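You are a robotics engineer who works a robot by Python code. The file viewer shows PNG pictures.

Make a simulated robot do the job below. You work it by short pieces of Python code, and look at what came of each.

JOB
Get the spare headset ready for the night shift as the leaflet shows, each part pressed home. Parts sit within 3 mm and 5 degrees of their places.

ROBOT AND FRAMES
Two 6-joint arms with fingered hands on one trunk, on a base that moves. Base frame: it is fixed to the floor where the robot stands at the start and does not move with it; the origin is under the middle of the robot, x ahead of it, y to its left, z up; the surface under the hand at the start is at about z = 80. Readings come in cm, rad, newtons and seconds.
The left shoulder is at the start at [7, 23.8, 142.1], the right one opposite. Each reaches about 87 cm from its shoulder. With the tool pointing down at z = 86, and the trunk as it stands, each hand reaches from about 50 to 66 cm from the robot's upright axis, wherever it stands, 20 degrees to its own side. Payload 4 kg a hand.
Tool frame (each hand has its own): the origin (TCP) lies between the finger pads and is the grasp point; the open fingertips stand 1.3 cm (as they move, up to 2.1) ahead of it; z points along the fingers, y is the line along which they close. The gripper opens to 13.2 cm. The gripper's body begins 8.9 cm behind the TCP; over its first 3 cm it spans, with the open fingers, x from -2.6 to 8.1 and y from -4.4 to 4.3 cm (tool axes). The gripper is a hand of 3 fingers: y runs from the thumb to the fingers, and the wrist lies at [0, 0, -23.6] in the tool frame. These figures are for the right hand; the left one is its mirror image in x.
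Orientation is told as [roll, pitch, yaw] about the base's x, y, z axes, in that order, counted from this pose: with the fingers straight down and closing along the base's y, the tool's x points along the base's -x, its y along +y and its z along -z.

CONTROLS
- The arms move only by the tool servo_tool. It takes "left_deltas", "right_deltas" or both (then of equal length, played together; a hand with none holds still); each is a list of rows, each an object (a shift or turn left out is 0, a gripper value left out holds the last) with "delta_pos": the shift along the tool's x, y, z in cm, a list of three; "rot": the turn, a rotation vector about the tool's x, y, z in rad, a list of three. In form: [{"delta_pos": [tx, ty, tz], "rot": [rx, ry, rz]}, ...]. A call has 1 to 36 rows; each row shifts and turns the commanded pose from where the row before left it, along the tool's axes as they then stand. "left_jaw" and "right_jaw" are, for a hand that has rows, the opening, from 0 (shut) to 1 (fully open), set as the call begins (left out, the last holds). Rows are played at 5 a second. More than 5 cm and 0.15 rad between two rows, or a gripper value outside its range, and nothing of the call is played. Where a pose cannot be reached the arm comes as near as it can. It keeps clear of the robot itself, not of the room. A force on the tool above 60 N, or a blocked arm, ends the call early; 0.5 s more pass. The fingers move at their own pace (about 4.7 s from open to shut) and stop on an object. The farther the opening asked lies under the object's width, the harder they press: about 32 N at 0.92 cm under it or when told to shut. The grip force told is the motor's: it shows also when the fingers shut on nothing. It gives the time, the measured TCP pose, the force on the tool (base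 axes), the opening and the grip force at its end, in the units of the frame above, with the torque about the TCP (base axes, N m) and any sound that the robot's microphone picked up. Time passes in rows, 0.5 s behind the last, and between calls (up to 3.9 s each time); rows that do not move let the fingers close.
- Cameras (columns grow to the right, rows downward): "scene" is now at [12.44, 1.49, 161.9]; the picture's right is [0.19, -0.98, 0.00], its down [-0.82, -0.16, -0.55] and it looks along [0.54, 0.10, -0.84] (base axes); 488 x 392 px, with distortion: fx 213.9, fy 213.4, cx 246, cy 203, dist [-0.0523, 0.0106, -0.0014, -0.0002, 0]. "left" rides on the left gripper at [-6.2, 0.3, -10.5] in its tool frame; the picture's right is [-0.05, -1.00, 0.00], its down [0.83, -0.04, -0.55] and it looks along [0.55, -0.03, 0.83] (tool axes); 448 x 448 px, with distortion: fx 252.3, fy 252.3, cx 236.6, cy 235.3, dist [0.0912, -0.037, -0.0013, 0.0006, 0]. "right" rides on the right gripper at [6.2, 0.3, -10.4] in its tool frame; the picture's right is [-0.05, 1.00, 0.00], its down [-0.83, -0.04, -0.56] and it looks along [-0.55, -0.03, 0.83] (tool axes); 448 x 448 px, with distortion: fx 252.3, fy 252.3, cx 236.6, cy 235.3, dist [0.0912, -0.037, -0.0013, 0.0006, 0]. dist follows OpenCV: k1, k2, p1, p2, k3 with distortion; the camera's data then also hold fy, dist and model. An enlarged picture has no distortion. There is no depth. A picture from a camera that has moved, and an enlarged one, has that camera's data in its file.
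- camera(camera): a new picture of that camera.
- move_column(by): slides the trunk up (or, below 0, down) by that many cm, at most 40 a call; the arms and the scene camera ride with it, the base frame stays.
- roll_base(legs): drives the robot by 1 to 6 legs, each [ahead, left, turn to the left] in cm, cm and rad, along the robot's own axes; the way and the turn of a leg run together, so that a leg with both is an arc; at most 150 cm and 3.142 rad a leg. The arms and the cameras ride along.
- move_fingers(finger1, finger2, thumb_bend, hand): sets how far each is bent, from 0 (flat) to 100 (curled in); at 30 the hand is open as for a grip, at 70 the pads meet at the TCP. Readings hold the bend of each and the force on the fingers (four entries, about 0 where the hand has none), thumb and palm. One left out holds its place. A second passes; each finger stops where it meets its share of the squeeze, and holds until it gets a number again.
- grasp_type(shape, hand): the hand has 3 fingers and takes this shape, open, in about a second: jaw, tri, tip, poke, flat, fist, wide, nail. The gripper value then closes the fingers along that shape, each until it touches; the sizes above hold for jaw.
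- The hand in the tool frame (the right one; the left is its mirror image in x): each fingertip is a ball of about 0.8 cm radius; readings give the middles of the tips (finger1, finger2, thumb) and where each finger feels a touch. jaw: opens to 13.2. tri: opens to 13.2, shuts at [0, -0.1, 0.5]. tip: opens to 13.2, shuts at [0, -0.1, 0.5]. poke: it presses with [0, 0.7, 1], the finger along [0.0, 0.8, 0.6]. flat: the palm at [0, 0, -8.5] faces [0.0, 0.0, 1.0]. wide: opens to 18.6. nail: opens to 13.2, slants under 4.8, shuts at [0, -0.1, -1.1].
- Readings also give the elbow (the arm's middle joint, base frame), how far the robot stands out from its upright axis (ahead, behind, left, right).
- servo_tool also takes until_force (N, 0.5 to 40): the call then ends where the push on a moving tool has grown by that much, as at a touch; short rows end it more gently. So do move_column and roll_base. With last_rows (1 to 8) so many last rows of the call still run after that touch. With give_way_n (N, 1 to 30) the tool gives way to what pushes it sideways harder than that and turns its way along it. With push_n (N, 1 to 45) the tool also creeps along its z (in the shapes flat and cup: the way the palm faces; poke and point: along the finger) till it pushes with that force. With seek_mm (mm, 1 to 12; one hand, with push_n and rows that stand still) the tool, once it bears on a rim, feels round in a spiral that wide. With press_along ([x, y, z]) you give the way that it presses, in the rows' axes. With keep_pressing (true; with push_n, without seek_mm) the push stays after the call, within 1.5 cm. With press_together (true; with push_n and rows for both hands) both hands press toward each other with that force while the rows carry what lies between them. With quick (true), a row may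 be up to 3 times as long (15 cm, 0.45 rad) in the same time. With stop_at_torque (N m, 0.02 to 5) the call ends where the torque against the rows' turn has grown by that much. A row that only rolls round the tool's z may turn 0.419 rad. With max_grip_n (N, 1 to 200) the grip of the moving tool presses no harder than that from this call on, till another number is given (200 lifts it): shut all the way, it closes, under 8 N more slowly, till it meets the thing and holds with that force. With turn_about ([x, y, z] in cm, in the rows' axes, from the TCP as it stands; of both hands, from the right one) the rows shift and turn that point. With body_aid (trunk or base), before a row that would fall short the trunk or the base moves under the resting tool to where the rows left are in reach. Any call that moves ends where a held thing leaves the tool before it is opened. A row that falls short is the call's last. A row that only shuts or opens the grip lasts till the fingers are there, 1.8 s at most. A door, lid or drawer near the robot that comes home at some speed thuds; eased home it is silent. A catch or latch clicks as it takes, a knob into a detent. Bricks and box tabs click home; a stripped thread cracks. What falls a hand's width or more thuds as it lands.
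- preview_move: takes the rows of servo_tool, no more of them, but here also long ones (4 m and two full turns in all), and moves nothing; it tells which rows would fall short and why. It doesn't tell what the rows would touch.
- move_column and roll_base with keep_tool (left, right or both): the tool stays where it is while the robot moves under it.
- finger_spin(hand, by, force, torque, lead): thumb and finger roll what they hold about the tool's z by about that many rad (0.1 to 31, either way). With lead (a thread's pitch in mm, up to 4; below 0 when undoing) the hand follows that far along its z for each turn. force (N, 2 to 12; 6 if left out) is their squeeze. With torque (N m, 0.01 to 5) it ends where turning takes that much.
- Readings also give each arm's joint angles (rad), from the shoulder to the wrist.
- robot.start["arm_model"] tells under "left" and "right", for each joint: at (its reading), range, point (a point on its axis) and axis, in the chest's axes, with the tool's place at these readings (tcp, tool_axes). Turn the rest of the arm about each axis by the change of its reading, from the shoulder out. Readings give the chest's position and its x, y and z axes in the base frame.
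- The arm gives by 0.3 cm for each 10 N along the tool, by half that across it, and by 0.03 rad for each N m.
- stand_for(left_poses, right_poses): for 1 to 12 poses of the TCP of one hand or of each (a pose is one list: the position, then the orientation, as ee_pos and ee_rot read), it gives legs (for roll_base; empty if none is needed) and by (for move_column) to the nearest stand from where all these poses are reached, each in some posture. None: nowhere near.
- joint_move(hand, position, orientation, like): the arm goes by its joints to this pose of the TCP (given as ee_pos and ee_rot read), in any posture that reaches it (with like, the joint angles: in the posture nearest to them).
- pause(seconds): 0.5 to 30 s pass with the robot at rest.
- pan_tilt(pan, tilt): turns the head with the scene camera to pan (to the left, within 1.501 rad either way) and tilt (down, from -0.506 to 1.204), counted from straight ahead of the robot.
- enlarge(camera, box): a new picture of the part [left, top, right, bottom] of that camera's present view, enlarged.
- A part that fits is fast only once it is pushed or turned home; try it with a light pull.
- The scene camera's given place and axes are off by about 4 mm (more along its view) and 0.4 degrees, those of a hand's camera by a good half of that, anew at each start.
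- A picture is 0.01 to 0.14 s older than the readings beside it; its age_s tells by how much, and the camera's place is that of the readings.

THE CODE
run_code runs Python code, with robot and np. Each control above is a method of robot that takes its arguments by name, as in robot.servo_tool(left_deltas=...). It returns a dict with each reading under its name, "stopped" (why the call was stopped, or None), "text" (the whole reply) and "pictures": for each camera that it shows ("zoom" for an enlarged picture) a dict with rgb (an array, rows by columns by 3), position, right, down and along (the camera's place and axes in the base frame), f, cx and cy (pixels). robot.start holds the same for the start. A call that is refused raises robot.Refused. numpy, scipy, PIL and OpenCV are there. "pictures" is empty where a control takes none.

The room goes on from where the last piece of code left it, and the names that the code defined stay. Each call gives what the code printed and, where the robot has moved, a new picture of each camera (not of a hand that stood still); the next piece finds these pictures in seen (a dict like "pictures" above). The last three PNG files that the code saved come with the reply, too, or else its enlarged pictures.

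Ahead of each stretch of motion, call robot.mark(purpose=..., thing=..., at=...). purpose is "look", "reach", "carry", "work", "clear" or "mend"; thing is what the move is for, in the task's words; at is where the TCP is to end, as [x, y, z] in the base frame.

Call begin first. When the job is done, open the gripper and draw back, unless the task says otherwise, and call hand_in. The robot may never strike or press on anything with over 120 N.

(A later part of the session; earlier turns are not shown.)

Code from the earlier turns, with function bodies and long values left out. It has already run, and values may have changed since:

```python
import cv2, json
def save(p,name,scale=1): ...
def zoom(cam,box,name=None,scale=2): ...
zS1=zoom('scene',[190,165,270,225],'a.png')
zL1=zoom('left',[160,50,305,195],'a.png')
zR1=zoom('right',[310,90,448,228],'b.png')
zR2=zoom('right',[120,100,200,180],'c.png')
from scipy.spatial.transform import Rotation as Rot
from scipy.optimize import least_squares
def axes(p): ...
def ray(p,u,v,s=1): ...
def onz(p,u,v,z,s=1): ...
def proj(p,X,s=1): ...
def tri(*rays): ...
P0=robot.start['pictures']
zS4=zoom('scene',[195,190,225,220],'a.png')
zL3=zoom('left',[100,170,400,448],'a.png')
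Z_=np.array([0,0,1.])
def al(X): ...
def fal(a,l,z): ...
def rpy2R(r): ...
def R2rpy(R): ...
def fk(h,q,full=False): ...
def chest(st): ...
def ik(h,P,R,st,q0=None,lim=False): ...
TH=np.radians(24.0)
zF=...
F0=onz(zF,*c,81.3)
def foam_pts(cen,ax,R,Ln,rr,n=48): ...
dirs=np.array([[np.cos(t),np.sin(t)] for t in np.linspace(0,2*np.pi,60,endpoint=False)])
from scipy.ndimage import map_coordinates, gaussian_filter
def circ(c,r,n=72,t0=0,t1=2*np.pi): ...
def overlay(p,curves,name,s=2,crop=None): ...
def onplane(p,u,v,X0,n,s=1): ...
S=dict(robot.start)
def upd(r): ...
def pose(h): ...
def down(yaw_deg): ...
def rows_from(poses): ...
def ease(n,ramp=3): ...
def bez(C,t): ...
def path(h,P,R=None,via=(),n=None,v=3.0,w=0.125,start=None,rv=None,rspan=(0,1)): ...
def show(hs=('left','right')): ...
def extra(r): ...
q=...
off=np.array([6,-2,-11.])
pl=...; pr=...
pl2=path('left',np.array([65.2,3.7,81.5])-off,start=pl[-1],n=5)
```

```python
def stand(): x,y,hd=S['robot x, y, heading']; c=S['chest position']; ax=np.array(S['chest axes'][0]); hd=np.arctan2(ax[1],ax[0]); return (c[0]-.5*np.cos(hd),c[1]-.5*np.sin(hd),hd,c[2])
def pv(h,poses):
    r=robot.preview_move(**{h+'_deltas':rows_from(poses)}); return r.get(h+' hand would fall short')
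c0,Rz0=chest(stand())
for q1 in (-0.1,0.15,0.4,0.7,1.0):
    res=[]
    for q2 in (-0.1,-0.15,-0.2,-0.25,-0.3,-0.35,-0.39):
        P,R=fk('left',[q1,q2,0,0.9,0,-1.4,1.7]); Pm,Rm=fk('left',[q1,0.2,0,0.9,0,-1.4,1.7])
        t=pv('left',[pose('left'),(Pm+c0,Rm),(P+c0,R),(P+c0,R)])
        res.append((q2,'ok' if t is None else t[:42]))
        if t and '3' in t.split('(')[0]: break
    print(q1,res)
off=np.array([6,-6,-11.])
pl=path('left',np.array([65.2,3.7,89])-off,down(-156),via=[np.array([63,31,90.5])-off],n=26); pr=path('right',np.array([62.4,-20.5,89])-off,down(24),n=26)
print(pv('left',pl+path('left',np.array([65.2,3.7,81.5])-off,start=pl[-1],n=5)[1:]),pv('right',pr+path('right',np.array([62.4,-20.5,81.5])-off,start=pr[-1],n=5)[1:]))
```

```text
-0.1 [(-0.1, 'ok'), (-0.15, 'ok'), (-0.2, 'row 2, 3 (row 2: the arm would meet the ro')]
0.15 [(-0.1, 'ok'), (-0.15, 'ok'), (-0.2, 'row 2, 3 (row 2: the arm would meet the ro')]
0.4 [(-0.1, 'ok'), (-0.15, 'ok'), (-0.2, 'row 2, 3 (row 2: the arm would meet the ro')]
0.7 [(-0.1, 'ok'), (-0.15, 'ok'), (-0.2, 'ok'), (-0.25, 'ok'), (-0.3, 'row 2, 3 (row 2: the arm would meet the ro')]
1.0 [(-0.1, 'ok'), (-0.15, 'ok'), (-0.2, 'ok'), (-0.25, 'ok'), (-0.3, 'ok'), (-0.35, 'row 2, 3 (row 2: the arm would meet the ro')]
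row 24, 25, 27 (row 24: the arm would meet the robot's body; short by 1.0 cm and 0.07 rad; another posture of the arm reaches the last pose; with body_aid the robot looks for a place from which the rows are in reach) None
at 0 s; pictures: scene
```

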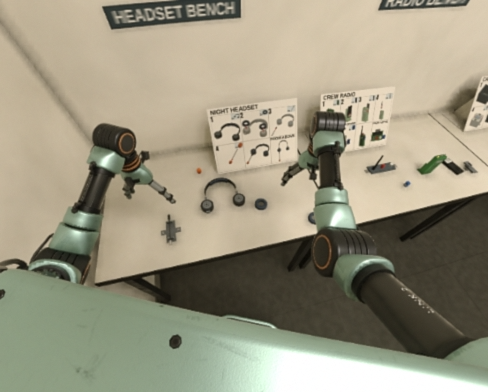

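```python
def q2lim(q1): return np.interp(q1,[0.4,0.7,1.0,1.3],[-0.16,-0.25,-0.305,-0.33])
def mk(a0,l0,beta,z): p=fal(a0,l0,0); return (p[0],p[1],TH+np.radians(beta),z)
QL=np.array([.6,0,0,1.,0,-1.6,-1.4]); QR=np.array([.6,0,0,1.,0,-1.6,-1.5])
for st_ in [(7,2,15),(7,-3,20),(8,-8,25),(9,-13,30)]:
  for zt in (131,134):
    st=mk(*st_,zt); print(st_,zt)
    for k,v,zs in [('c1',(65.3,3.7),(82,89)),('cupR',(65.4,14.),(84,88)),('c2',(62.4,-20.5),(82,88)),('cupL',(59.4,27.4),(84,88))]:
        for z in zs:
            q,e,mg,pts=ik('right',[*v,z],down(24),st,QR); print('   ',k,z,q,round(e,2),mg.min().round(2),'add',round(q[1]-q2lim(q[0]),2))
# base outline
for zb in (20,25,30,35):
    print(zb,[onz(zL3,*uv,zb,2)[:2] for uv in [(527,215),(520,270),(560,318),(778,303),(800,265),(862,106)]],[onz(P0['scene'],*uv,zb)[:2] for uv in [(226,316),(250,319),(274,326)]])
```

```text
(7, 2, 15) 131
    c1 82 [ 0.142  0.44   0.     1.606  0.441 -1.747 -1.294] 0.0 0.26 add 0.6
    c1 89 [ 0.186  0.518  0.     1.757  0.543 -1.92  -1.212] 0.0 0.09 add 0.68
    cupR 84 [ 0.359  0.17   0.     1.462  0.163 -1.825 -1.328] 0.0 0.18 add 0.33
    cupR 88 [ 0.388  0.183  0.     1.548  0.18  -1.939 -1.314] 0.0 0.07 add 0.34
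    c2 82 [-0.865  1.571  0.     1.686  1.44  -0.738 -1.135] 1.43 0.29 add 1.73
    c2 88 [-0.697  1.571  0.     1.691  1.483 -0.974 -1.16 ] 5.07 0.45 add 1.73
    cupL 84 [ 0.489 -0.174  0.     1.263 -0.157 -1.759 -1.256] 0.0 0.23 add 0.01
    cupL 88 [ 0.51  -0.185  0.     1.356 -0.17  -1.873 -1.268] 0.0 0.13 add 0.01
(7, 2, 15) 134
    c1 82 [ 0.137  0.408  0.     1.525  0.404 -1.668 -1.327] 0.0 0.34 add 0.57
    c1 89 [ 0.162  0.485  0.     1.698  0.497 -1.848 -1.248] 0.0 0.16 add 0.64
    cupR 84 [ 0.348  0.16   0.     1.384  0.151 -1.737 -1.339] 0.0 0.27 add 0.32
    cupR 88 [ 0.365  0.173  0.     1.485  0.167 -1.854 -1.325] 0.0 0.15 add 0.33
    c2 82 [-1.136  1.796  0.     1.659  1.603 -0.426 -1.097] 0.0 0.02 add 1.96
    c2 88 [-0.785  1.571  0.     1.689  1.463 -0.852 -1.149] 3.35 0.37 add 1.73
    cupL 84 [ 0.484 -0.164  0.     1.178 -0.147 -1.669 -1.246] 0.0 0.24 add 0.02
    cupL 88 [ 0.493 -0.177  0.     1.288 -0.16  -1.788 -1.259] 0.0 0.22 add 0.01
(7, -3, 20) 131
    c1 82 [ 0.079  0.448  0.     1.685  0.453 -1.756 -1.172] 0.0 0.25 add 0.61
    c1 89 [ 0.126  0.534  0.     1.836  0.568 -1.925 -1.079] 0.0 0.08 add 0.69
    cupR 84 [ 0.322  0.171  0.     1.515  0.167 -1.841 -1.232] 0.0 0.17 add 0.33
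    cupR 88 [ 0.352  0.184  0.     1.601  0.185 -1.955 -1.216] 0.0 0.05 add 0.34
    c2 82 [-0.93   1.571  0.     1.778  1.312 -0.718 -0.891] 3.07 0.22 add 1.73
    c2 88 [-0.756  1.571  0.     1.806  1.373 -0.968 -0.915] 6.92 0.4 add 1.73
    cupL 84 [ 0.492 -0.17   0.     1.26  -0.153 -1.758 -1.169] 0.0 0.23 add 0.02
    cupL 88 [ 0.513 -0.182  0.     1.353 -0.167 -1.872 -1.181] 0.0 0.14 add 0.01
(7, -3, 20) 134
    c1 82 [ 0.073  0.412  0.     1.605  0.412 -1.679 -1.208] 0.0 0.33 add 0.57
    c1 89 [ 0.1    0.497  0.     1.777  0.515 -1.855 -1.12 ] 0.0 0.15 add 0.66
    cupR 84 [ 0.309  0.161  0.     1.439  0.154 -1.753 -1.243] 0.0 0.25 add 0.32
    cupR 88 [ 0.329  0.174  0.     1.538  0.171 -1.87  -1.228] 0.0 0.14 add 0.33
    c2 82 [-1.002  1.571  0.     1.766  1.279 -0.612 -0.872] 0.86 0.15 add 1.73
    c2 88 [-0.847  1.571  0.     1.792  1.343 -0.838 -0.905] 5.1 0.3 add 1.73
    cupL 84 [ 0.486 -0.161  0.     1.174 -0.144 -1.668 -1.159] 0.0 0.24 add 0.02
    cupL 88 [ 0.496 -0.173  0.     1.285 -0.157 -1.787 -1.172] 0.0 0.22 add 0.02
(8, -8, 25) 131
    c1 82 [ 0.004  0.449  0.     1.779  0.457 -1.766 -1.043] 0.0 0.24 add 0.61
    c1 89 [ 0.053  0.546  0.     1.93   0.586 -1.932 -0.938] 0.0 0.08 add 0.71
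    cupR 84 [ 0.271  0.165  0.     1.589  0.164 -1.862 -1.132] 0.0 0.14 add 0.32
    cupR 88 [ 0.303  0.179  0.     1.673  0.184 -1.978 -1.115] 0.0 0.03 add 0.34
    c2 82 [-1.016  1.571  0.     1.908  1.096 -0.705 -0.559] 4.35 0.14 add 1.73
    c2 88 [-0.841  1.571  0.     1.978  1.177 -0.968 -0.574] 8.38 0.31 add 1.73
    cupL 84 [ 0.477 -0.175  0.     1.282 -0.16  -1.766 -1.084] 0.0 0.23 add 0.01
    cupL 88 [ 0.499 -0.187  0.     1.374 -0.174 -1.879 -1.096] 0.0 0.13 add 0.0
(8, -8, 25) 134
    c1 82 [-0.003  0.41   0.     1.7    0.412 -1.689 -1.083] 0.0 0.32 add 0.57
    c1 89 [ 0.027  0.503  0.     1.871  0.526 -1.863 -0.985] 0.0 0.14 add 0.66
    cupR 84 [ 0.256  0.154  0.     1.514  0.151 -1.773 -1.144] 0.0 0.23 add 0.31
    cupR 88 [ 0.278  0.168  0.     1.611  0.169 -1.891 -1.128] 0.0 0.12 add 0.33
    c2 82 [-1.086  1.571  0.     1.878  1.059 -0.596 -0.544] 2.04 0.07 add 1.73
    c2 88 [-0.934  1.571  0.     1.942  1.135 -0.832 -0.569] 6.47 0.22 add 1.73
    cupL 84 [ 0.471 -0.166  0.     1.198 -0.15  -1.676 -1.074] 0.0 0.24 add 0.02
    cupL 88 [ 0.481 -0.179  0.     1.307 -0.163 -1.795 -1.087] 0.0 0.21 add 0.01
(9, -13, 30) 131
    c1 82 [-0.05   0.433  0.     1.85   0.442 -1.777 -0.929] 0.0 0.23 add 0.59
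    c1 89 [ 0.002  0.536  0.     2.003  0.579 -1.944 -0.816] 0.0 0.06 add 0.7
    cupR 84 [ 0.236  0.154  0.     1.639  0.155 -1.876 -1.037] 0.0 0.13 add 0.31
    cupR 88 [ 0.269  0.167  0.     1.723  0.175 -1.993 -1.02 ] 0.0 0.01 add 0.33
    c2 82 [-1.105  1.571  0.     2.047  0.847 -0.723 -0.205] 4.66 0.05 add 1.73
    c2 88 [-0.942  1.571  0.     2.165  0.936 -0.994 -0.206] 8.7 0.21 add 1.73
    cupL 84 [ 0.477 -0.176  0.     1.281 -0.16  -1.765 -0.996] 0.0 0.23 add 0.01
    cupL 88 [ 0.499 -0.188  0.     1.374 -0.174 -1.879 -1.009] 0.0 0.13 add 0.0
(9, -13, 30) 134
    c1 82 [-0.058  0.394  0.     1.771  0.395 -1.7   -0.97 ] 0.0 0.31 add 0.55
    c1 89 [-0.026  0.49   0.     1.943  0.515 -1.875 -0.867] 0.0 0.13 add 0.65
    cupR 84 [ 0.22   0.143  0.     1.565  0.142 -1.787 -1.048] 0.0 0.22 add 0.3
    cupR 88 [ 0.243  0.157  0.     1.661  0.16  -1.906 -1.032] 0.0 0.1 add 0.32
    c2 82 [-1.167  1.571  0.     1.997  0.811 -0.611 -0.197] 2.34 -0.02 add 1.73
    c2 88 [-1.029  1.571  0.     2.103  0.888 -0.853 -0.208] 6.79 0.12 add 1.73
    cupL 84 [ 0.471 -0.167  0.     1.197 -0.15  -1.675 -0.986] 0.0 0.23 add 0.01
    cupL 88 [ 0.481 -0.179  0.     1.306 -0.164 -1.794 -1.   ] 0.0 0.21 add 0.01
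20 [array([-7.115, 19.436]), array([-17.002,  19.177]), array([-26.089,  11.629]), array([-21.348, -21.923]), array([-13.938, -22.941]), array([ 12.121, -22.575])] [array([22.294, 15.395]), array([23.374,  1.062]), array([ 22.265, -13.374])]
25 [array([-3.984, 20.482]), array([-13.35 ,  20.236]), array([-21.959,  13.086]), array([-17.467, -18.698]), array([-10.448, -19.662]), array([ 14.238, -19.315])] [array([21.947, 14.905]), array([22.989,  1.077]), array([ 21.919, -12.85 ])]
30 [array([-0.853, 21.528]), array([-9.699, 21.295]), array([-17.828,  14.543]), array([-13.587, -15.473]), array([ -6.958, -16.384]), array([ 16.355, -16.056])] [array([21.599, 14.415]), array([22.604,  1.092]), array([ 21.573, -12.327])]
35 [array([ 2.278, 22.573]), array([-6.047, 22.355]), array([-13.698,  16.   ]), array([ -9.706, -12.248]), array([ -3.468, -13.105]), array([ 18.472, -12.797])] [array([21.252, 13.925]), array([22.218,  1.107]), array([ 21.227, -11.803])]
at 0 s; pictures: none, as the robot has not moved
```

```python
robot.mark(purpose='reach',thing='ear cushion (the right one on the bench)',at=[62.4,-20.5,82.2])
r=upd(robot.move_column(by=-13)); show(); extra(r)
P1={c:robot.camera(camera=c)['pictures'][c] for c in ('scene','left','right')}
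```

```text
t 2.1 stopped None chest [0.31, 0.2, 129.01] base [-0.26, 0.22, 0.004]
left pos [45.98, 39.01, 91.43] al [57.872 16.936 91.43 ] rot [-0.002, 0.002, -0.001] F(al) [-0.538  0.021  0.2  ] M [-0.02, -0.01, -0.05] gap 13.19 grip 0.0
   tips [[-1.23, 7.42, 0.49], [1.15, 7.34, 0.46], [-0.01, -7.51, 0.38]] bend [30.0, 30.0, 30.0] ff [0.0, 0.0, 0.0, 0.0, 0.1, 0.1] q [0.237, 0.592, 0.0, 1.819, 0.642, -2.011, 1.723] elbow [ 31.885  31.417 103.99 ]
right pos [61.16, -10.74, 91.18] al [ 51.504 -34.687  91.18 ] rot [-0.003, 0.002, 0.0] F(al) [-1.208 -0.009 -1.3  ] M [0.02, 0.02, 0.0] gap 13.21 grip 0.0
   tips [[1.12, 7.33, 0.46], [-1.16, 7.42, 0.49], [0.0, -7.5, 0.41]] bend [30.0, 30.0, 30.0] ff [0.0, 0.0, 0.0, 0.0, 0.0, 0.0] q [0.745, -0.271, 0.0, 1.117, -0.208, -1.873, -1.449] elbow [ 21.083 -26.233 108.36 ]
at 2 s; pictures: scene, right, left
```

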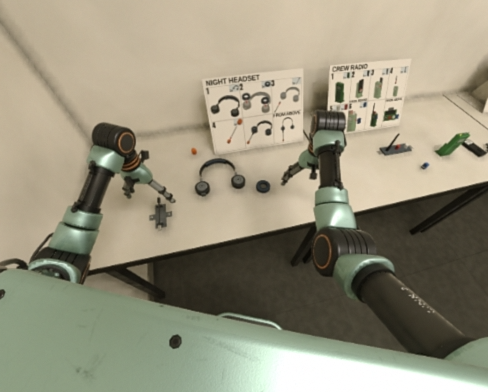

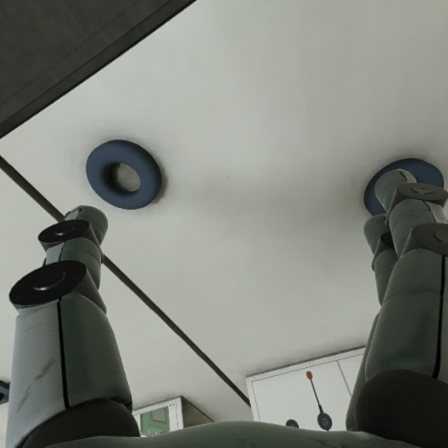

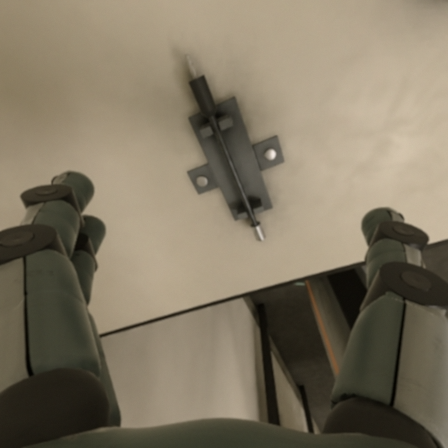

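```python
zL4=zoom('left',[135,45,335,245],'a.png')
zR4=zoom('right',[75,125,175,225],'b.png')
zF2=zoom('scene',[183,143,205,161],'c.png')
zS8=zoom('scene',[185,150,275,205]); zS9=zoom('scene',[138,190,185,235]); zS10=zoom('scene',[188,175,218,203]); zR5=zoom('right',[235,330,375,440])
def orange(p):
    a=gaussian_filter(p['rgb'].astype(float),(.7,.7,0)); sat=(a[...,0]-a[...,2])/(a[...,0]+1)
    m=((sat>0.55)&(a[...,0]>45)&(a[...,1]<0.68*a[...,0])).astype(np.uint8)
    n,lab,st,_=cv2.connectedComponentsWithStats(m); return lab==(1+st[1:,4].argmax())
def support(m): ys,xs=np.nonzero(m); return (np.c_[xs,ys]@dirs.T).max(0)+0.3
sups=[(p,support(orange(p))) for p in (zF,zF2)]
for mode in ('stand','lie'):
    def f(x):
        ax=Z_ if mode=='stand' else np.array([np.cos(x[6]),np.sin(x[6]),0])
        out=[]
        for i,(p,su) in enumerate(sups):
            P=foam_pts(np.array([x[0]+i*x[2],x[1]+i*x[7],81.3]),ax,x[3],x[4],x[5]); out.append((proj(p,P)@dirs.T).max(0)-su)
        return np.concatenate(out)
    s=least_squares(f,[F0[0],F0[1],0,1.1,3,0.7,TH,0]); print(mode,s.x,np.degrees(s.x[6]),np.sqrt(np.mean(s.fun**2)))
```

```text
stand [78.938 37.976  0.089  1.114  3.495  1.221 -0.143 -0.029] -8.178079391387342 0.3826304272542228
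lie [78.955 37.985  0.093  1.107  3.3    1.024  0.489 -0.026] 28.044703660314553 0.8857216193792108
at 2 s; pictures: a.png, b.png, c.png
```

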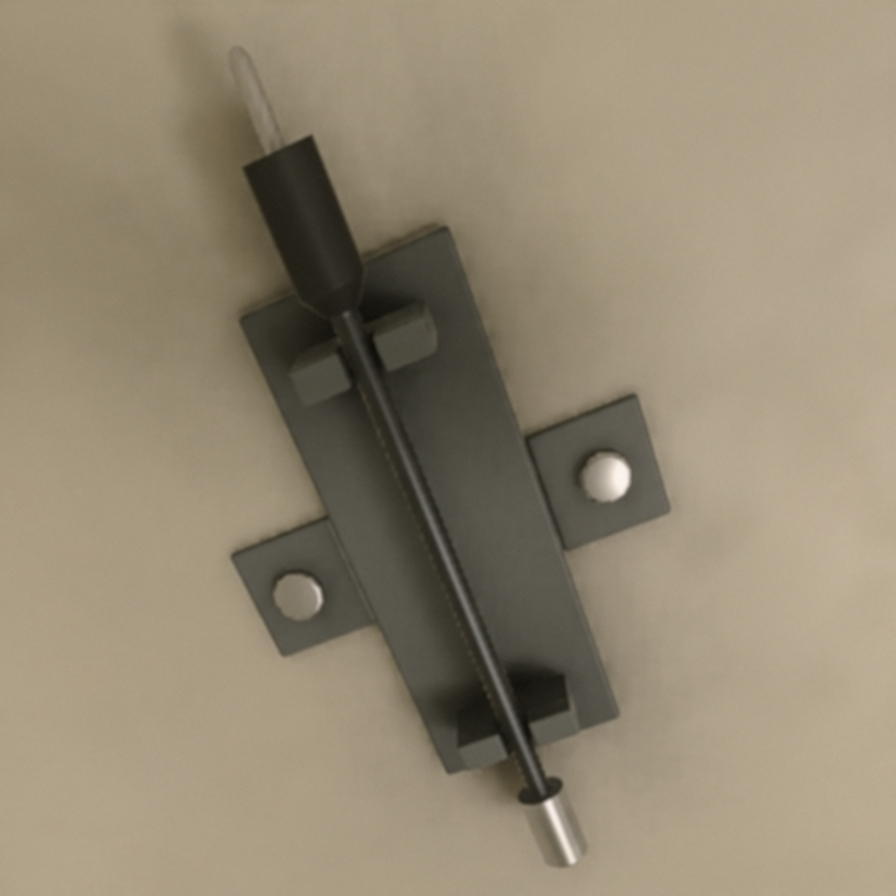

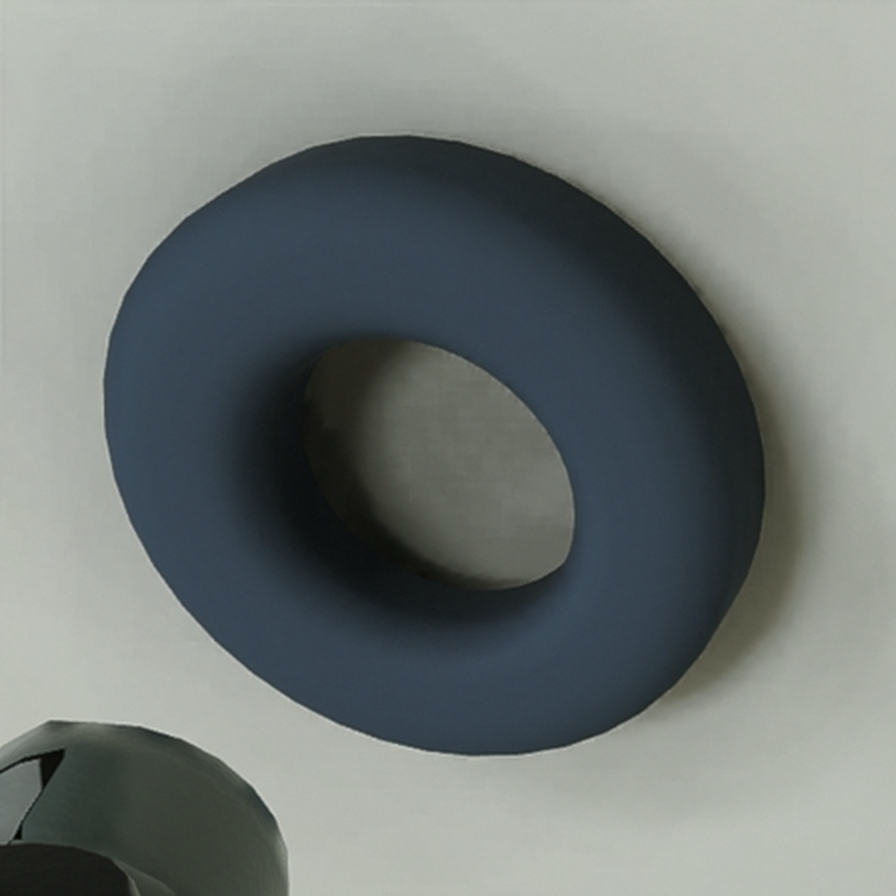

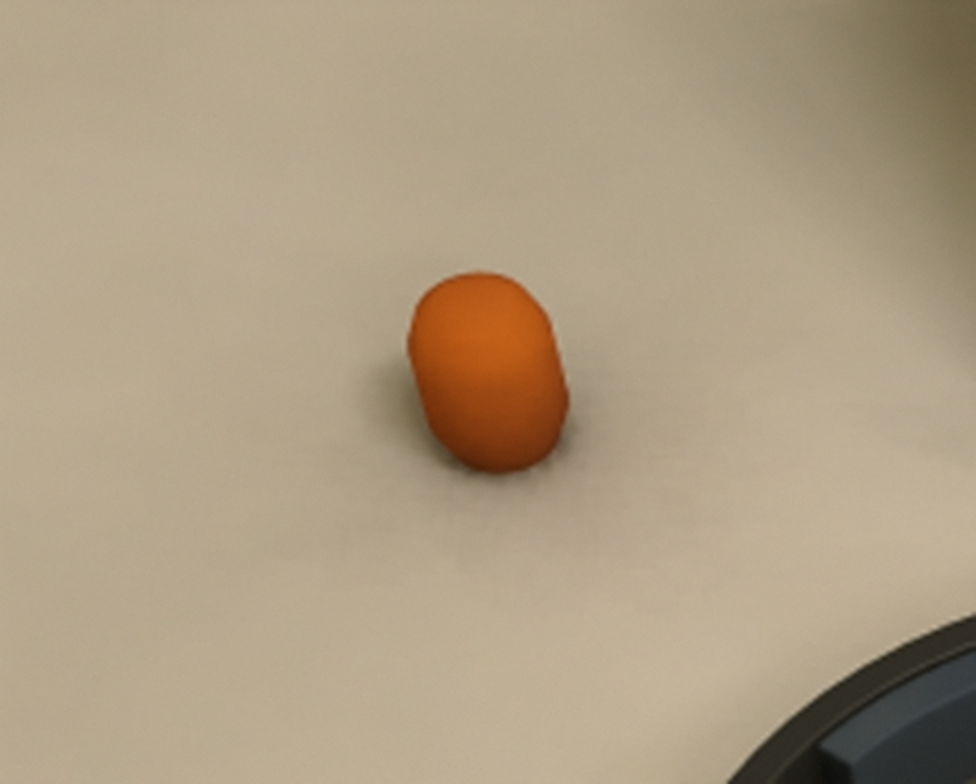

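```python
from scipy.ndimage import binary_fill_holes
def darkblob(p,uv,thr=None,fill=True):
    g=gaussian_filter(p['rgb'][...,0].astype(float),.6)
    thr=thr or 85
    n,lab=cv2.connectedComponents((g<thr).astype(np.uint8)); m=lab==lab[int(uv[1]),int(uv[0])]
    return binary_fill_holes(m) if fill else m
def blue(p,fill=True):
    a=gaussian_filter(p['rgb'].astype(float),(.7,.7,0)); m=((a[...,2]-a[...,0]>0)&(a[...,0]<100)).astype(np.uint8)
    m=cv2.morphologyEx(m,cv2.MORPH_OPEN,np.ones((3,3),np.uint8))
    n,lab,st,_=cv2.connectedComponentsWithStats(m); sc=[((a[...,2]-a[...,0])[lab==i]>12).sum() for i in range(1,n)]; m=lab==(1+int(np.argmax(sc)))
    return binary_fill_holes(m) if fill else m
ms=[(zR2,blue(zR2)),(zR4,blue(zR4))]
def f(x):
    P=foam_pts(x[:3],Z_,x[3],x[4],x[5]); return np.concatenate([(proj(p,P)@dirs.T).max(0)-support(m) for p,m in ms])
s=least_squares(f,[62.4,-20.5,80.7,2.8,1.4,.5]); print(s.x,np.sqrt(np.mean(s.fun**2)))
overlay(zR4,[foam_pts(s.x[:3],Z_,*s.x[3:])],'a.png')
for n,a,b in [('screwL',(298,596),(325,564)),('screwR',(605,476),(610,445)),('tip',(236,47),(290,53)),('plugface',(278,152),(322,141)),('plugback',(344,315),(375,283)),('micstart',(540,792),(552,755)),('micend',(566,855),(580,824)),('corner',(449,229),(466,211)),('corner2',(618,714),(628,688)),('corner3',(448,773),(466,750)),('corner4',(241,321),(278,294)),('ear',(636,396),(636,368)),('ear2',(232,557),(263,525)),('postL',(320,385),(354,345))]:
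    X,e=tri(ray(zL4,*a,2),ray(zL1,*b,2)); print(n,X,al(X),e)
save(zR5,'b.png',2); save(zS9,'c.png',2)
```

```text
[ 62.555 -20.517  80.347   2.901   2.04    0.56 ] 0.4151379085159265
screwL [43.4   41.974 80.035] [56.721 20.692 80.035] [0.071, 0.071]
screwR [46.244 36.183 80.714] [56.963 14.245 80.714] [0.048, 0.048]
tip [52.44  42.671 79.937] [65.262 17.652 79.937] [0.02, 0.02]
plugface [51.084 42.054 80.123] [63.773 17.641 80.123] [0.047, 0.047]
plugback [48.985 40.884 82.011] [61.379 17.425 82.011] [0.073, 0.073]
micstart [40.078 36.898 81.784] [51.621 17.406 81.784] [0.069, 0.069]
micend [38.444 36.154 81.634] [49.825 17.392 81.634] [0.047, 0.047]
corner [50.259 39.263 82.077] [61.884 15.427 82.077] [0.063, 0.063]
corner2 [41.141 35.226 80.221] [51.912 15.447 80.221] [0.061, 0.061]
corner3 [39.473 38.761 80.121] [51.825 19.355 80.121] [0.062, 0.062]
corner4 [48.414 42.935 79.534] [61.692 19.532 79.534] [0.093, 0.093]
ear [47.722 35.846 80.986] [58.175 13.336 80.986] [0.043, 0.043]
ear2 [44.057 43.309 79.757] [57.864 21.645 79.757] [0.083, 0.083]
postL [47.985 41.241 82.407] [60.61  18.158 82.407] [0.071, 0.071]
at 2 s; pictures: a.png, b.png, c.png
```

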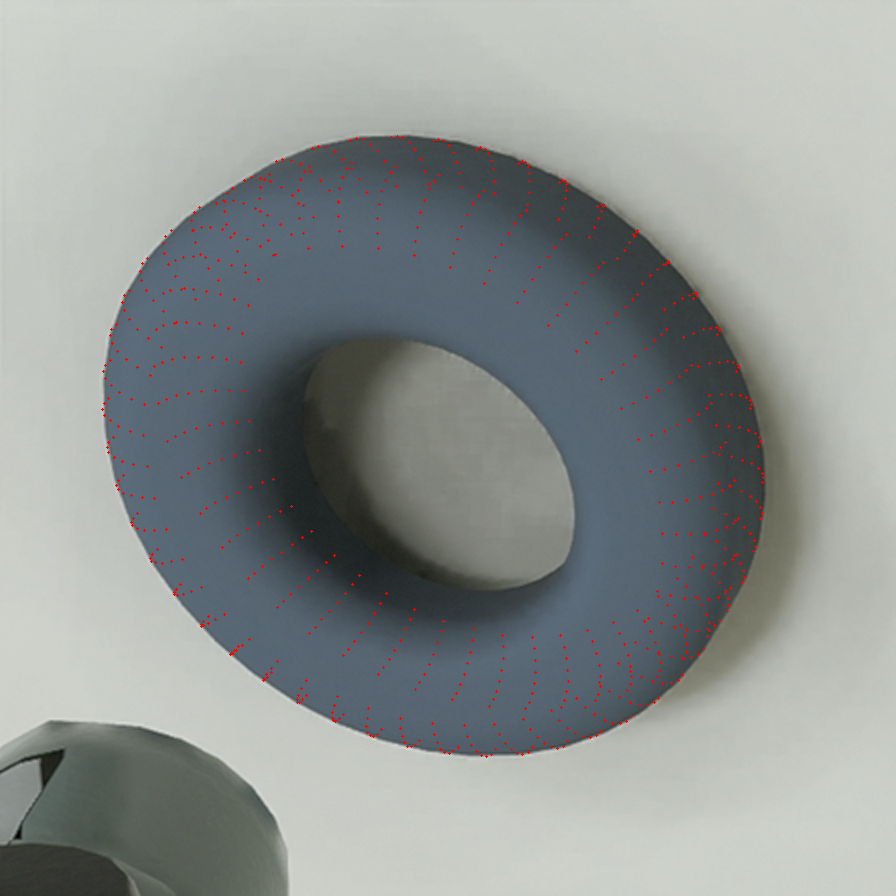

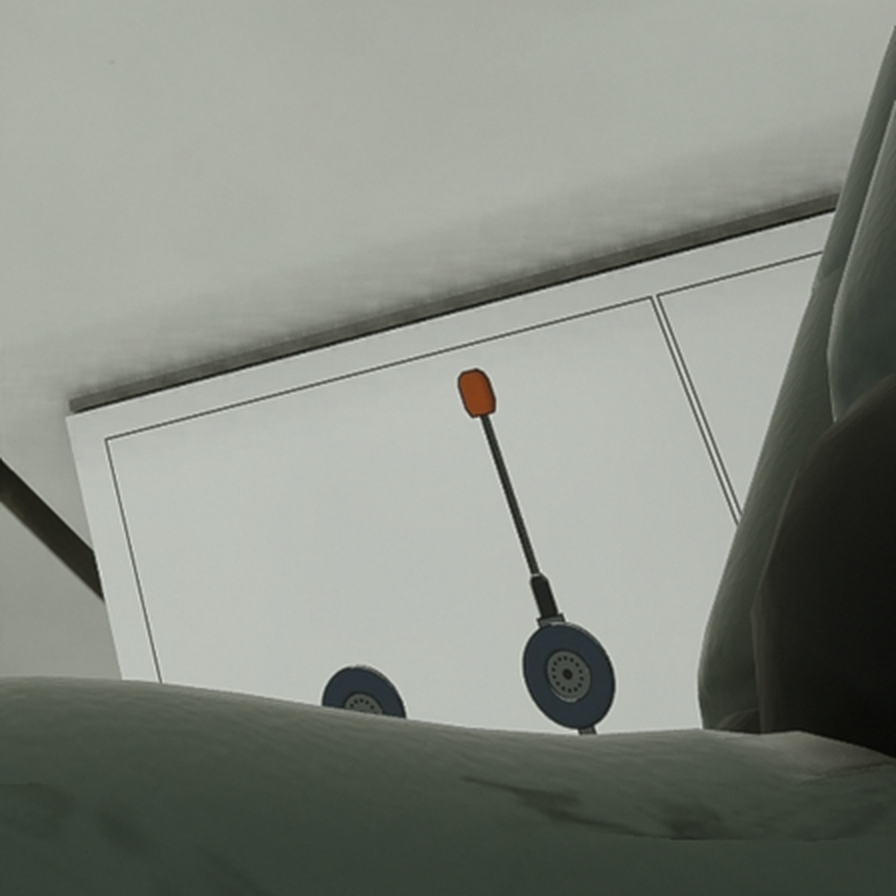

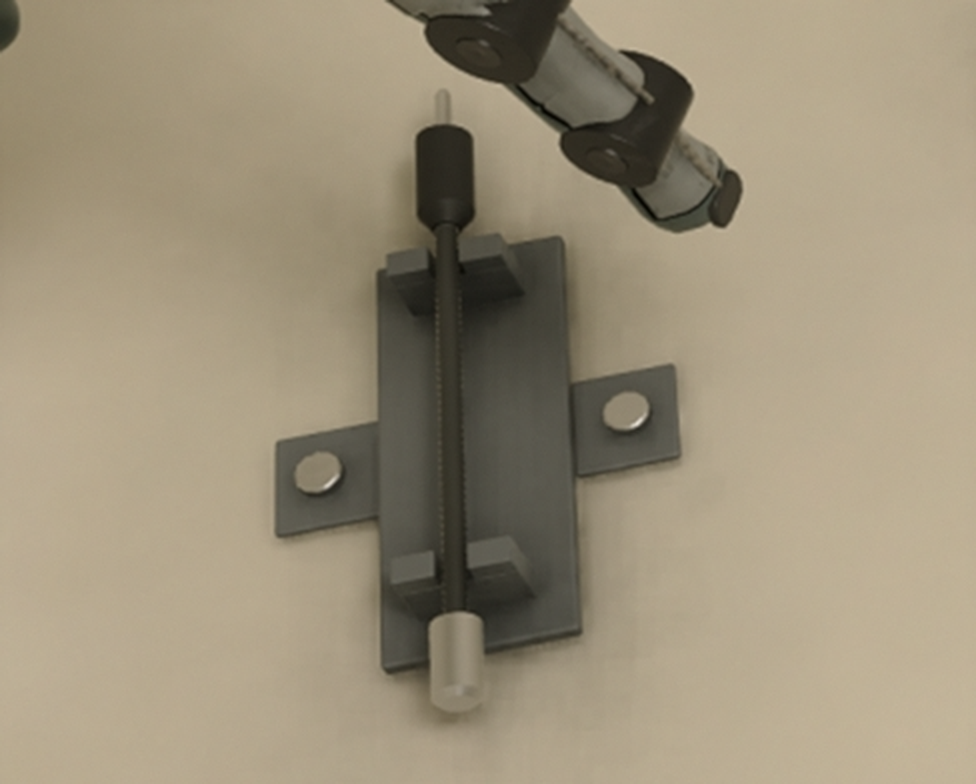

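```python
p0,Ra=pose('left')
Rg=down(-205); rv=Rot.from_matrix(Ra.T@Rg).as_rotvec(); ang=np.linalg.norm(rv); print(rv)
rv=rv/ang*(ang-2*np.pi); print(rv)
pl=path('left',[60,18.5,91.5],Rg,via=[[59,35,88]],n=31,rv=rv)
pr=path('right',[62.5,-20.5,86.5],down(0),n=10); pr=pr+[pr[-1]]*21
tl,tr=pv('left',pl),pv('right',pr); print(tl,tr)
q=np.array(S['left_joint angles'])
for p,R in pl[::4]+[pl[-1]]:
    q,e,mg,pts=ik('left',p,R,stand(),q); print(q,round(e,2),mg.min().round(2))
if tl is None and tr is None:
    robot.mark(purpose='reach',thing='ear cushion (right hand); left hand turns in toward the mic boom, elbow clear of the wall',at=[62.5,-20.5,86.5])
    r=upd(robot.servo_tool(left_deltas=rows_from(pl),right_deltas=rows_from(pr),left_jaw=0.18,right_jaw=0.56)); show(); extra(r)
```

```text
[ 0.002 -0.003 -2.706]
[-0.003  0.004  3.577]
None None
[ 0.248  0.578  0.     1.798  0.628 -2.011  1.708] 0.0 -0.0
[ 0.322  0.487  0.     1.709  0.517 -2.019  1.3  ] 0.0 -0.01
[ 0.419  0.369  0.     1.584  0.374 -2.008  0.726] 0.0 -0.0
[ 0.502  0.265  0.     1.474  0.254 -1.985  0.186] 0.0 0.02
[ 0.568  0.17   0.     1.387  0.155 -1.963 -0.328] 0.0 0.04
[ 0.618  0.08   0.     1.325  0.071 -1.948 -0.823] 0.0 0.06
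[ 0.654 -0.005  0.     1.283 -0.004 -1.942 -1.308] 0.0 0.07
[ 0.682 -0.088  0.     1.254 -0.072 -1.94  -1.787] 0.0 0.07
[ 0.69  -0.119  0.     1.246 -0.097 -1.94  -1.966] 0.0 0.07
t 9.5 stopped None chest [0.57, -0.14, 129.02] base [-0.26, 0.22, 0.004]
left pos [59.72, 18.4, 91.45] al [62.041 -7.481 91.45 ] rot [-0.003, -0.003, 2.703] F(al) [-0.274  0.122 -0.7  ] M [0.02, -0.03, -0.01] gap 2.27 grip 0.1
   tips [[-1.2, 2.01, 0.53], [1.16, 2.05, 0.54], [0.0, -2.13, 0.38]] bend [63.0, 63.0, 63.0] ff [0.0, 0.1, 0.0, 0.1, 0.0, 0.0] q [0.67, -0.124, 0.0, 1.29, -0.11, -1.958, -1.972] elbow [ 34.706   6.134 105.94 ]
right pos [62.48, -20.42, 86.38] al [ 48.773 -44.068  86.38 ] rot [-0.001, 0.002, 0.0] F(al) [-0.183  0.081  1.2  ] M [-0.02, 0.0, 0.0] gap 7.36 grip 0.0
   tips [[1.21, 4.51, 0.43], [-1.18, 4.53, 0.54], [0.0, -4.6, 0.35]] bend [48.0, 48.0, 48.0] ff [0.0, 0.1, 0.0, 0.0, 0.1, 0.0] q [0.731, -0.065, 0.0, 1.028, -0.049, -1.759, -1.536] elbow [ 19.196 -32.092 107.46 ]
left joints allow a turn about the tool's z of: [1.047, -4.887]
right joints allow a turn about the tool's z of: [4.538, -1.396]
at 9 s; pictures: scene, right, left
```

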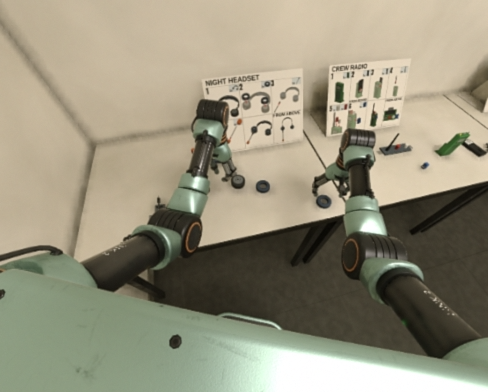

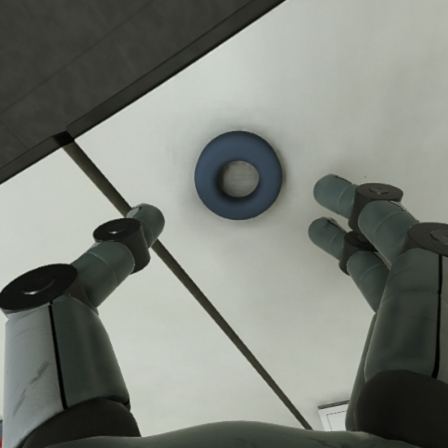

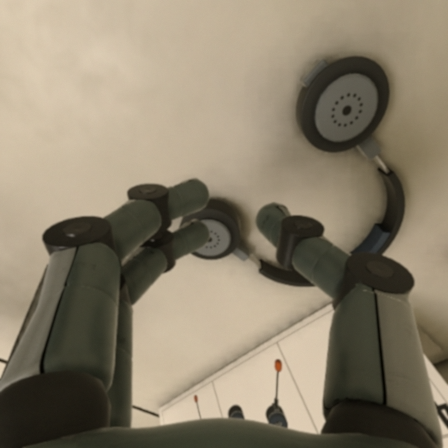

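```python
def snap(cam,box,name=None,scale=2):
    z=zoom(cam,box,name,scale); z=dict(z); z['cam']=cam; z['S']={k:v for k,v in S.items() if k not in('pictures','arm_model','text')}; return z
P2=dict(seen)
zR6=snap('right',[115,70,365,320],'a.png'); zR7=snap('right',[180,115,300,235])
zL5=snap('left',[280,45,410,175],'b.png'); zL6=snap('left',[120,140,330,350],'c.png'); zL7=snap('left',[150,290,310,448]); zL8=snap('left',[175,190,255,270])
zS11=snap('scene',[222,160,282,208]); zS12=snap('scene',[295,165,355,213])
ms=[(zR2,blue(zR2)),(zR4,blue(zR4)),(zR7,blue(zR7))]
def f(x):
    P=foam_pts(x[:3],Z_,x[3],x[4],x[5]); return np.concatenate([(proj(p,P)@dirs.T).max(0)-support(m) for p,m in ms])
s=least_squares(f,[62.4,-20.5,80.7,2.8,1.4,.5]); print(s.x,np.sqrt(np.mean(s.fun**2)))
def fit_cush(p,m=None,R=2.9,H=2.0,rr=0.55,x0=None):
    m=blue(p) if m is None else m; su=support(m); ys,xs=np.nonzero(m)
    x0=onz(p,xs.mean(),ys.mean(),81) if x0 is None else x0
    s=least_squares(lambda x:(proj(p,foam_pts(x,Z_,R,H,rr))@dirs.T).max(0)-su,x0); return s.x,np.sqrt(np.mean(s.fun**2))
for p,m in ms: print(fit_cush(p,m))
def fkpose(h,S_=None):
    S_=S if S_ is None else S_; P,R=fk(h,S_[h+'_joint angles']); C=np.array(S_['chest axes']).T; return C@P+np.array(S_['chest position']),C@R
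for h in ('left','right'): print(fkpose(h)[0],pose(h)[0])
```

```text
[ 62.478 -20.397  80.655   2.851   1.32    0.052] 1.0948759332020792
(array([ 62.546, -20.501,  80.397]), np.float64(0.37054643942877435))
(array([ 62.545, -20.507,  80.374]), np.float64(0.4590141894931869))
(array([ 62.558, -20.393,  80.51 ]), np.float64(0.46656420913785307))
[59.615 18.226 91.622] [59.72 18.4  91.45]
[ 62.277 -20.688  86.557] [ 62.48 -20.42  86.38]
at 9 s; pictures: a.png, b.png, c.png
```

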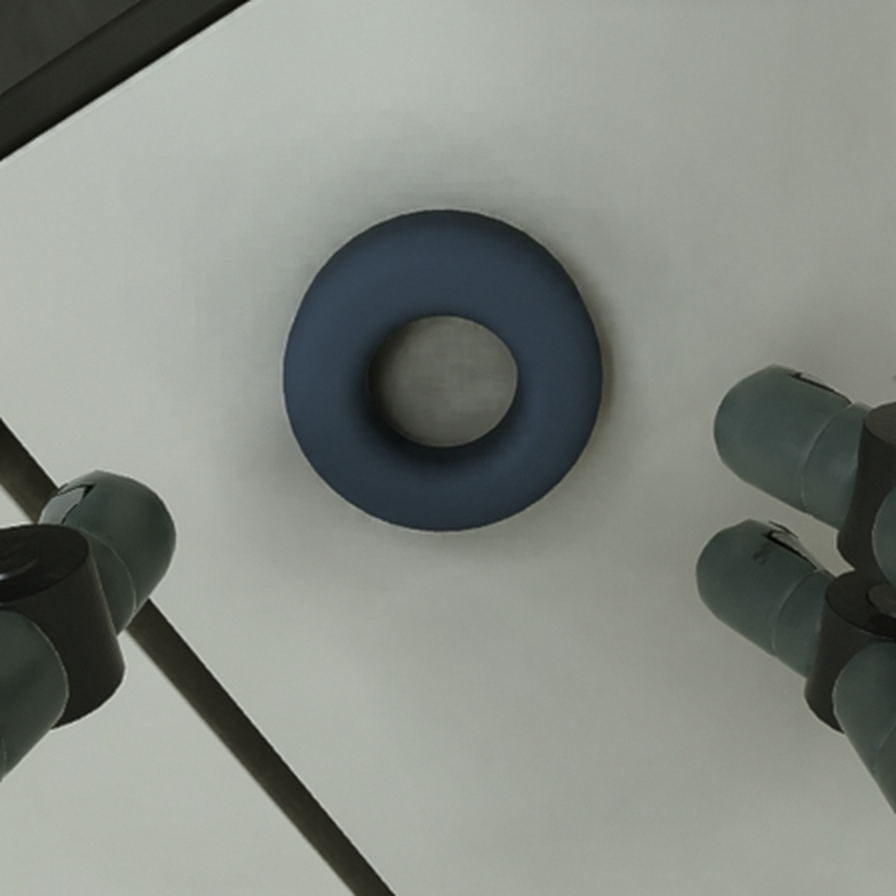

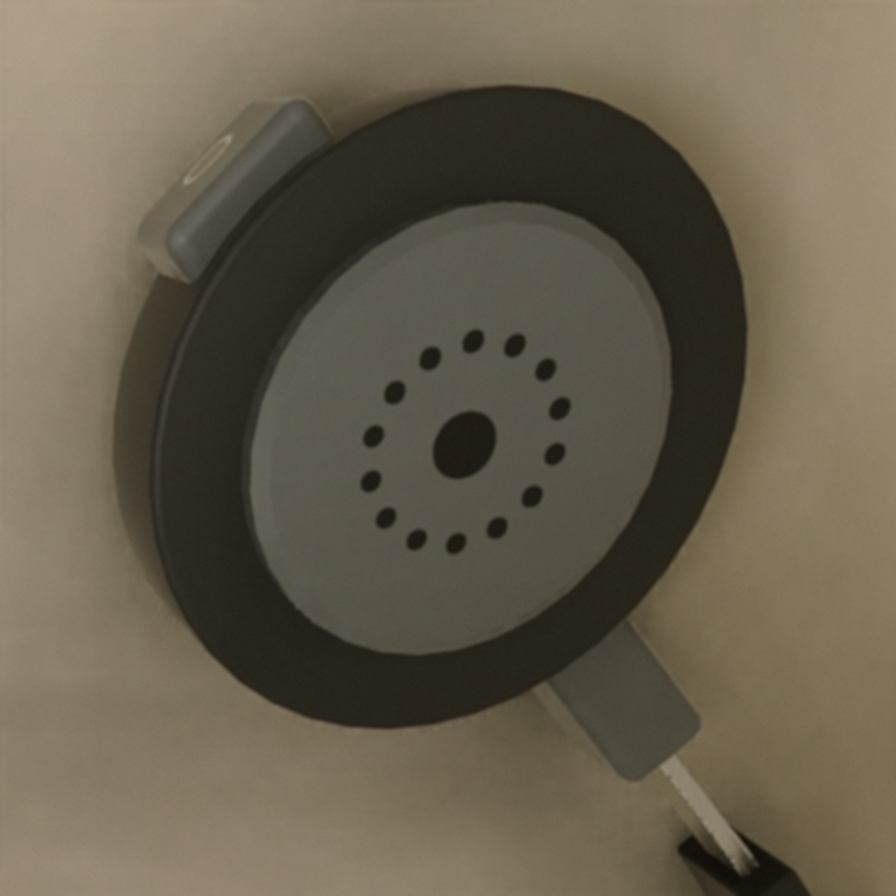

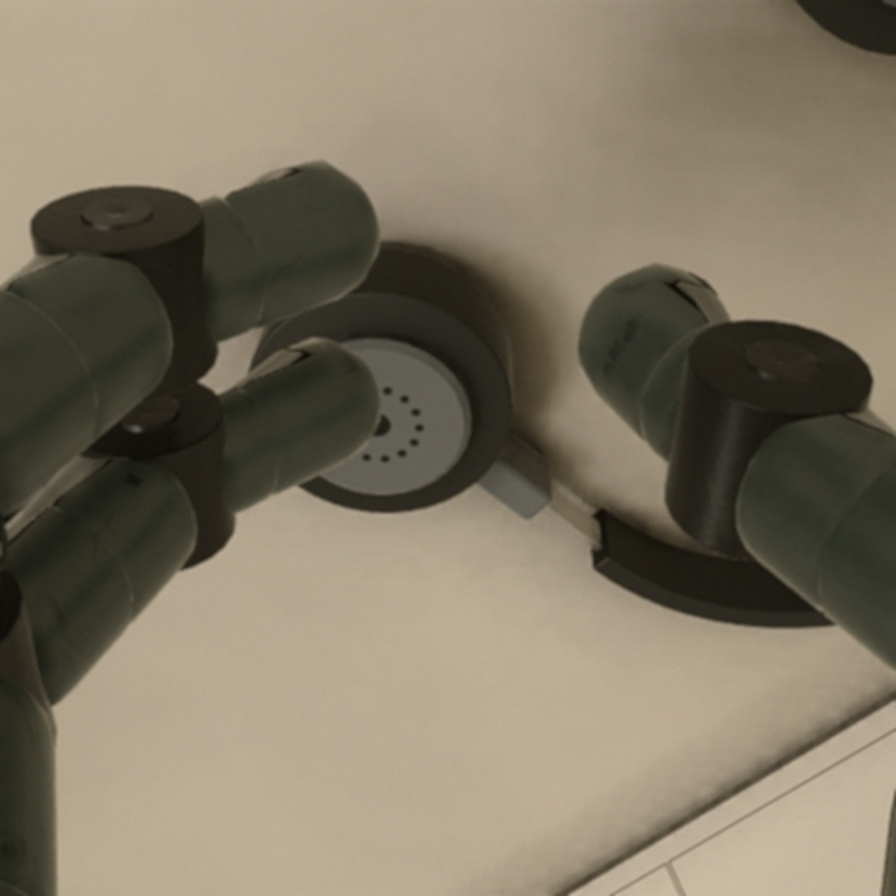

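```python
def sphere_sil(p,c,r,n=40):
    o=np.array(p['position']); d=np.array(c)-o; D=np.linalg.norm(d); d/=D; u=np.cross(d,[.3,.2,.9]); u/=np.linalg.norm(u); v=np.cross(d,u); t=np.linspace(0,2*np.pi,n,endpoint=False)
    return c-d*r*r/D+r*np.sqrt(1-(r/D)**2)*(np.outer(np.cos(t),u)+np.outer(np.sin(t),v))
def tips(h,S_=None):
    S_=S if S_ is None else S_; return np.array(S_[h+'_ee_pos'])+np.array(S_[h+'_fingertips'])@rpy2R(S_[h+'_ee_rot']).T
overlay(zR6,[sphere_sil(zR6,c,.85) for c in tips('right')]+[tips('right')],'a.png')
overlay(zL6,[sphere_sil(zL6,c,.85) for c in tips('left')]+[tips('left')],'b.png')
overlay(zS12,[sphere_sil(zS12,c,.85) for c in tips('right')]+[foam_pts(np.array([62.55,-20.45,80.42]),Z_,2.9,2,.55,n=24)],'c.png')
print(tri(ray(zL6,379,425,2),ray(zR1,853,407,2)))
print(tri(ray(zL5,465,444,2),ray(zS4,404,371,2)))
for z in (82,82.3,82.6): print(onz(zL5,465,444,z,2),onz(zL6,379,425,z,2))
```

```text
(array([65.235, 13.529, 82.951]), [0.022, 0.022])
(array([59.066, 27.061, 83.52 ]), [0.649, 0.649])
[59.493 26.852 82.   ] [65.773 13.17  82.   ]
[59.41 26.76 82.3 ] [65.596 13.283 82.3  ]
[59.327 26.668 82.6  ] [65.418 13.396 82.6  ]
at 9 s; pictures: a.png, b.png, c.png
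```

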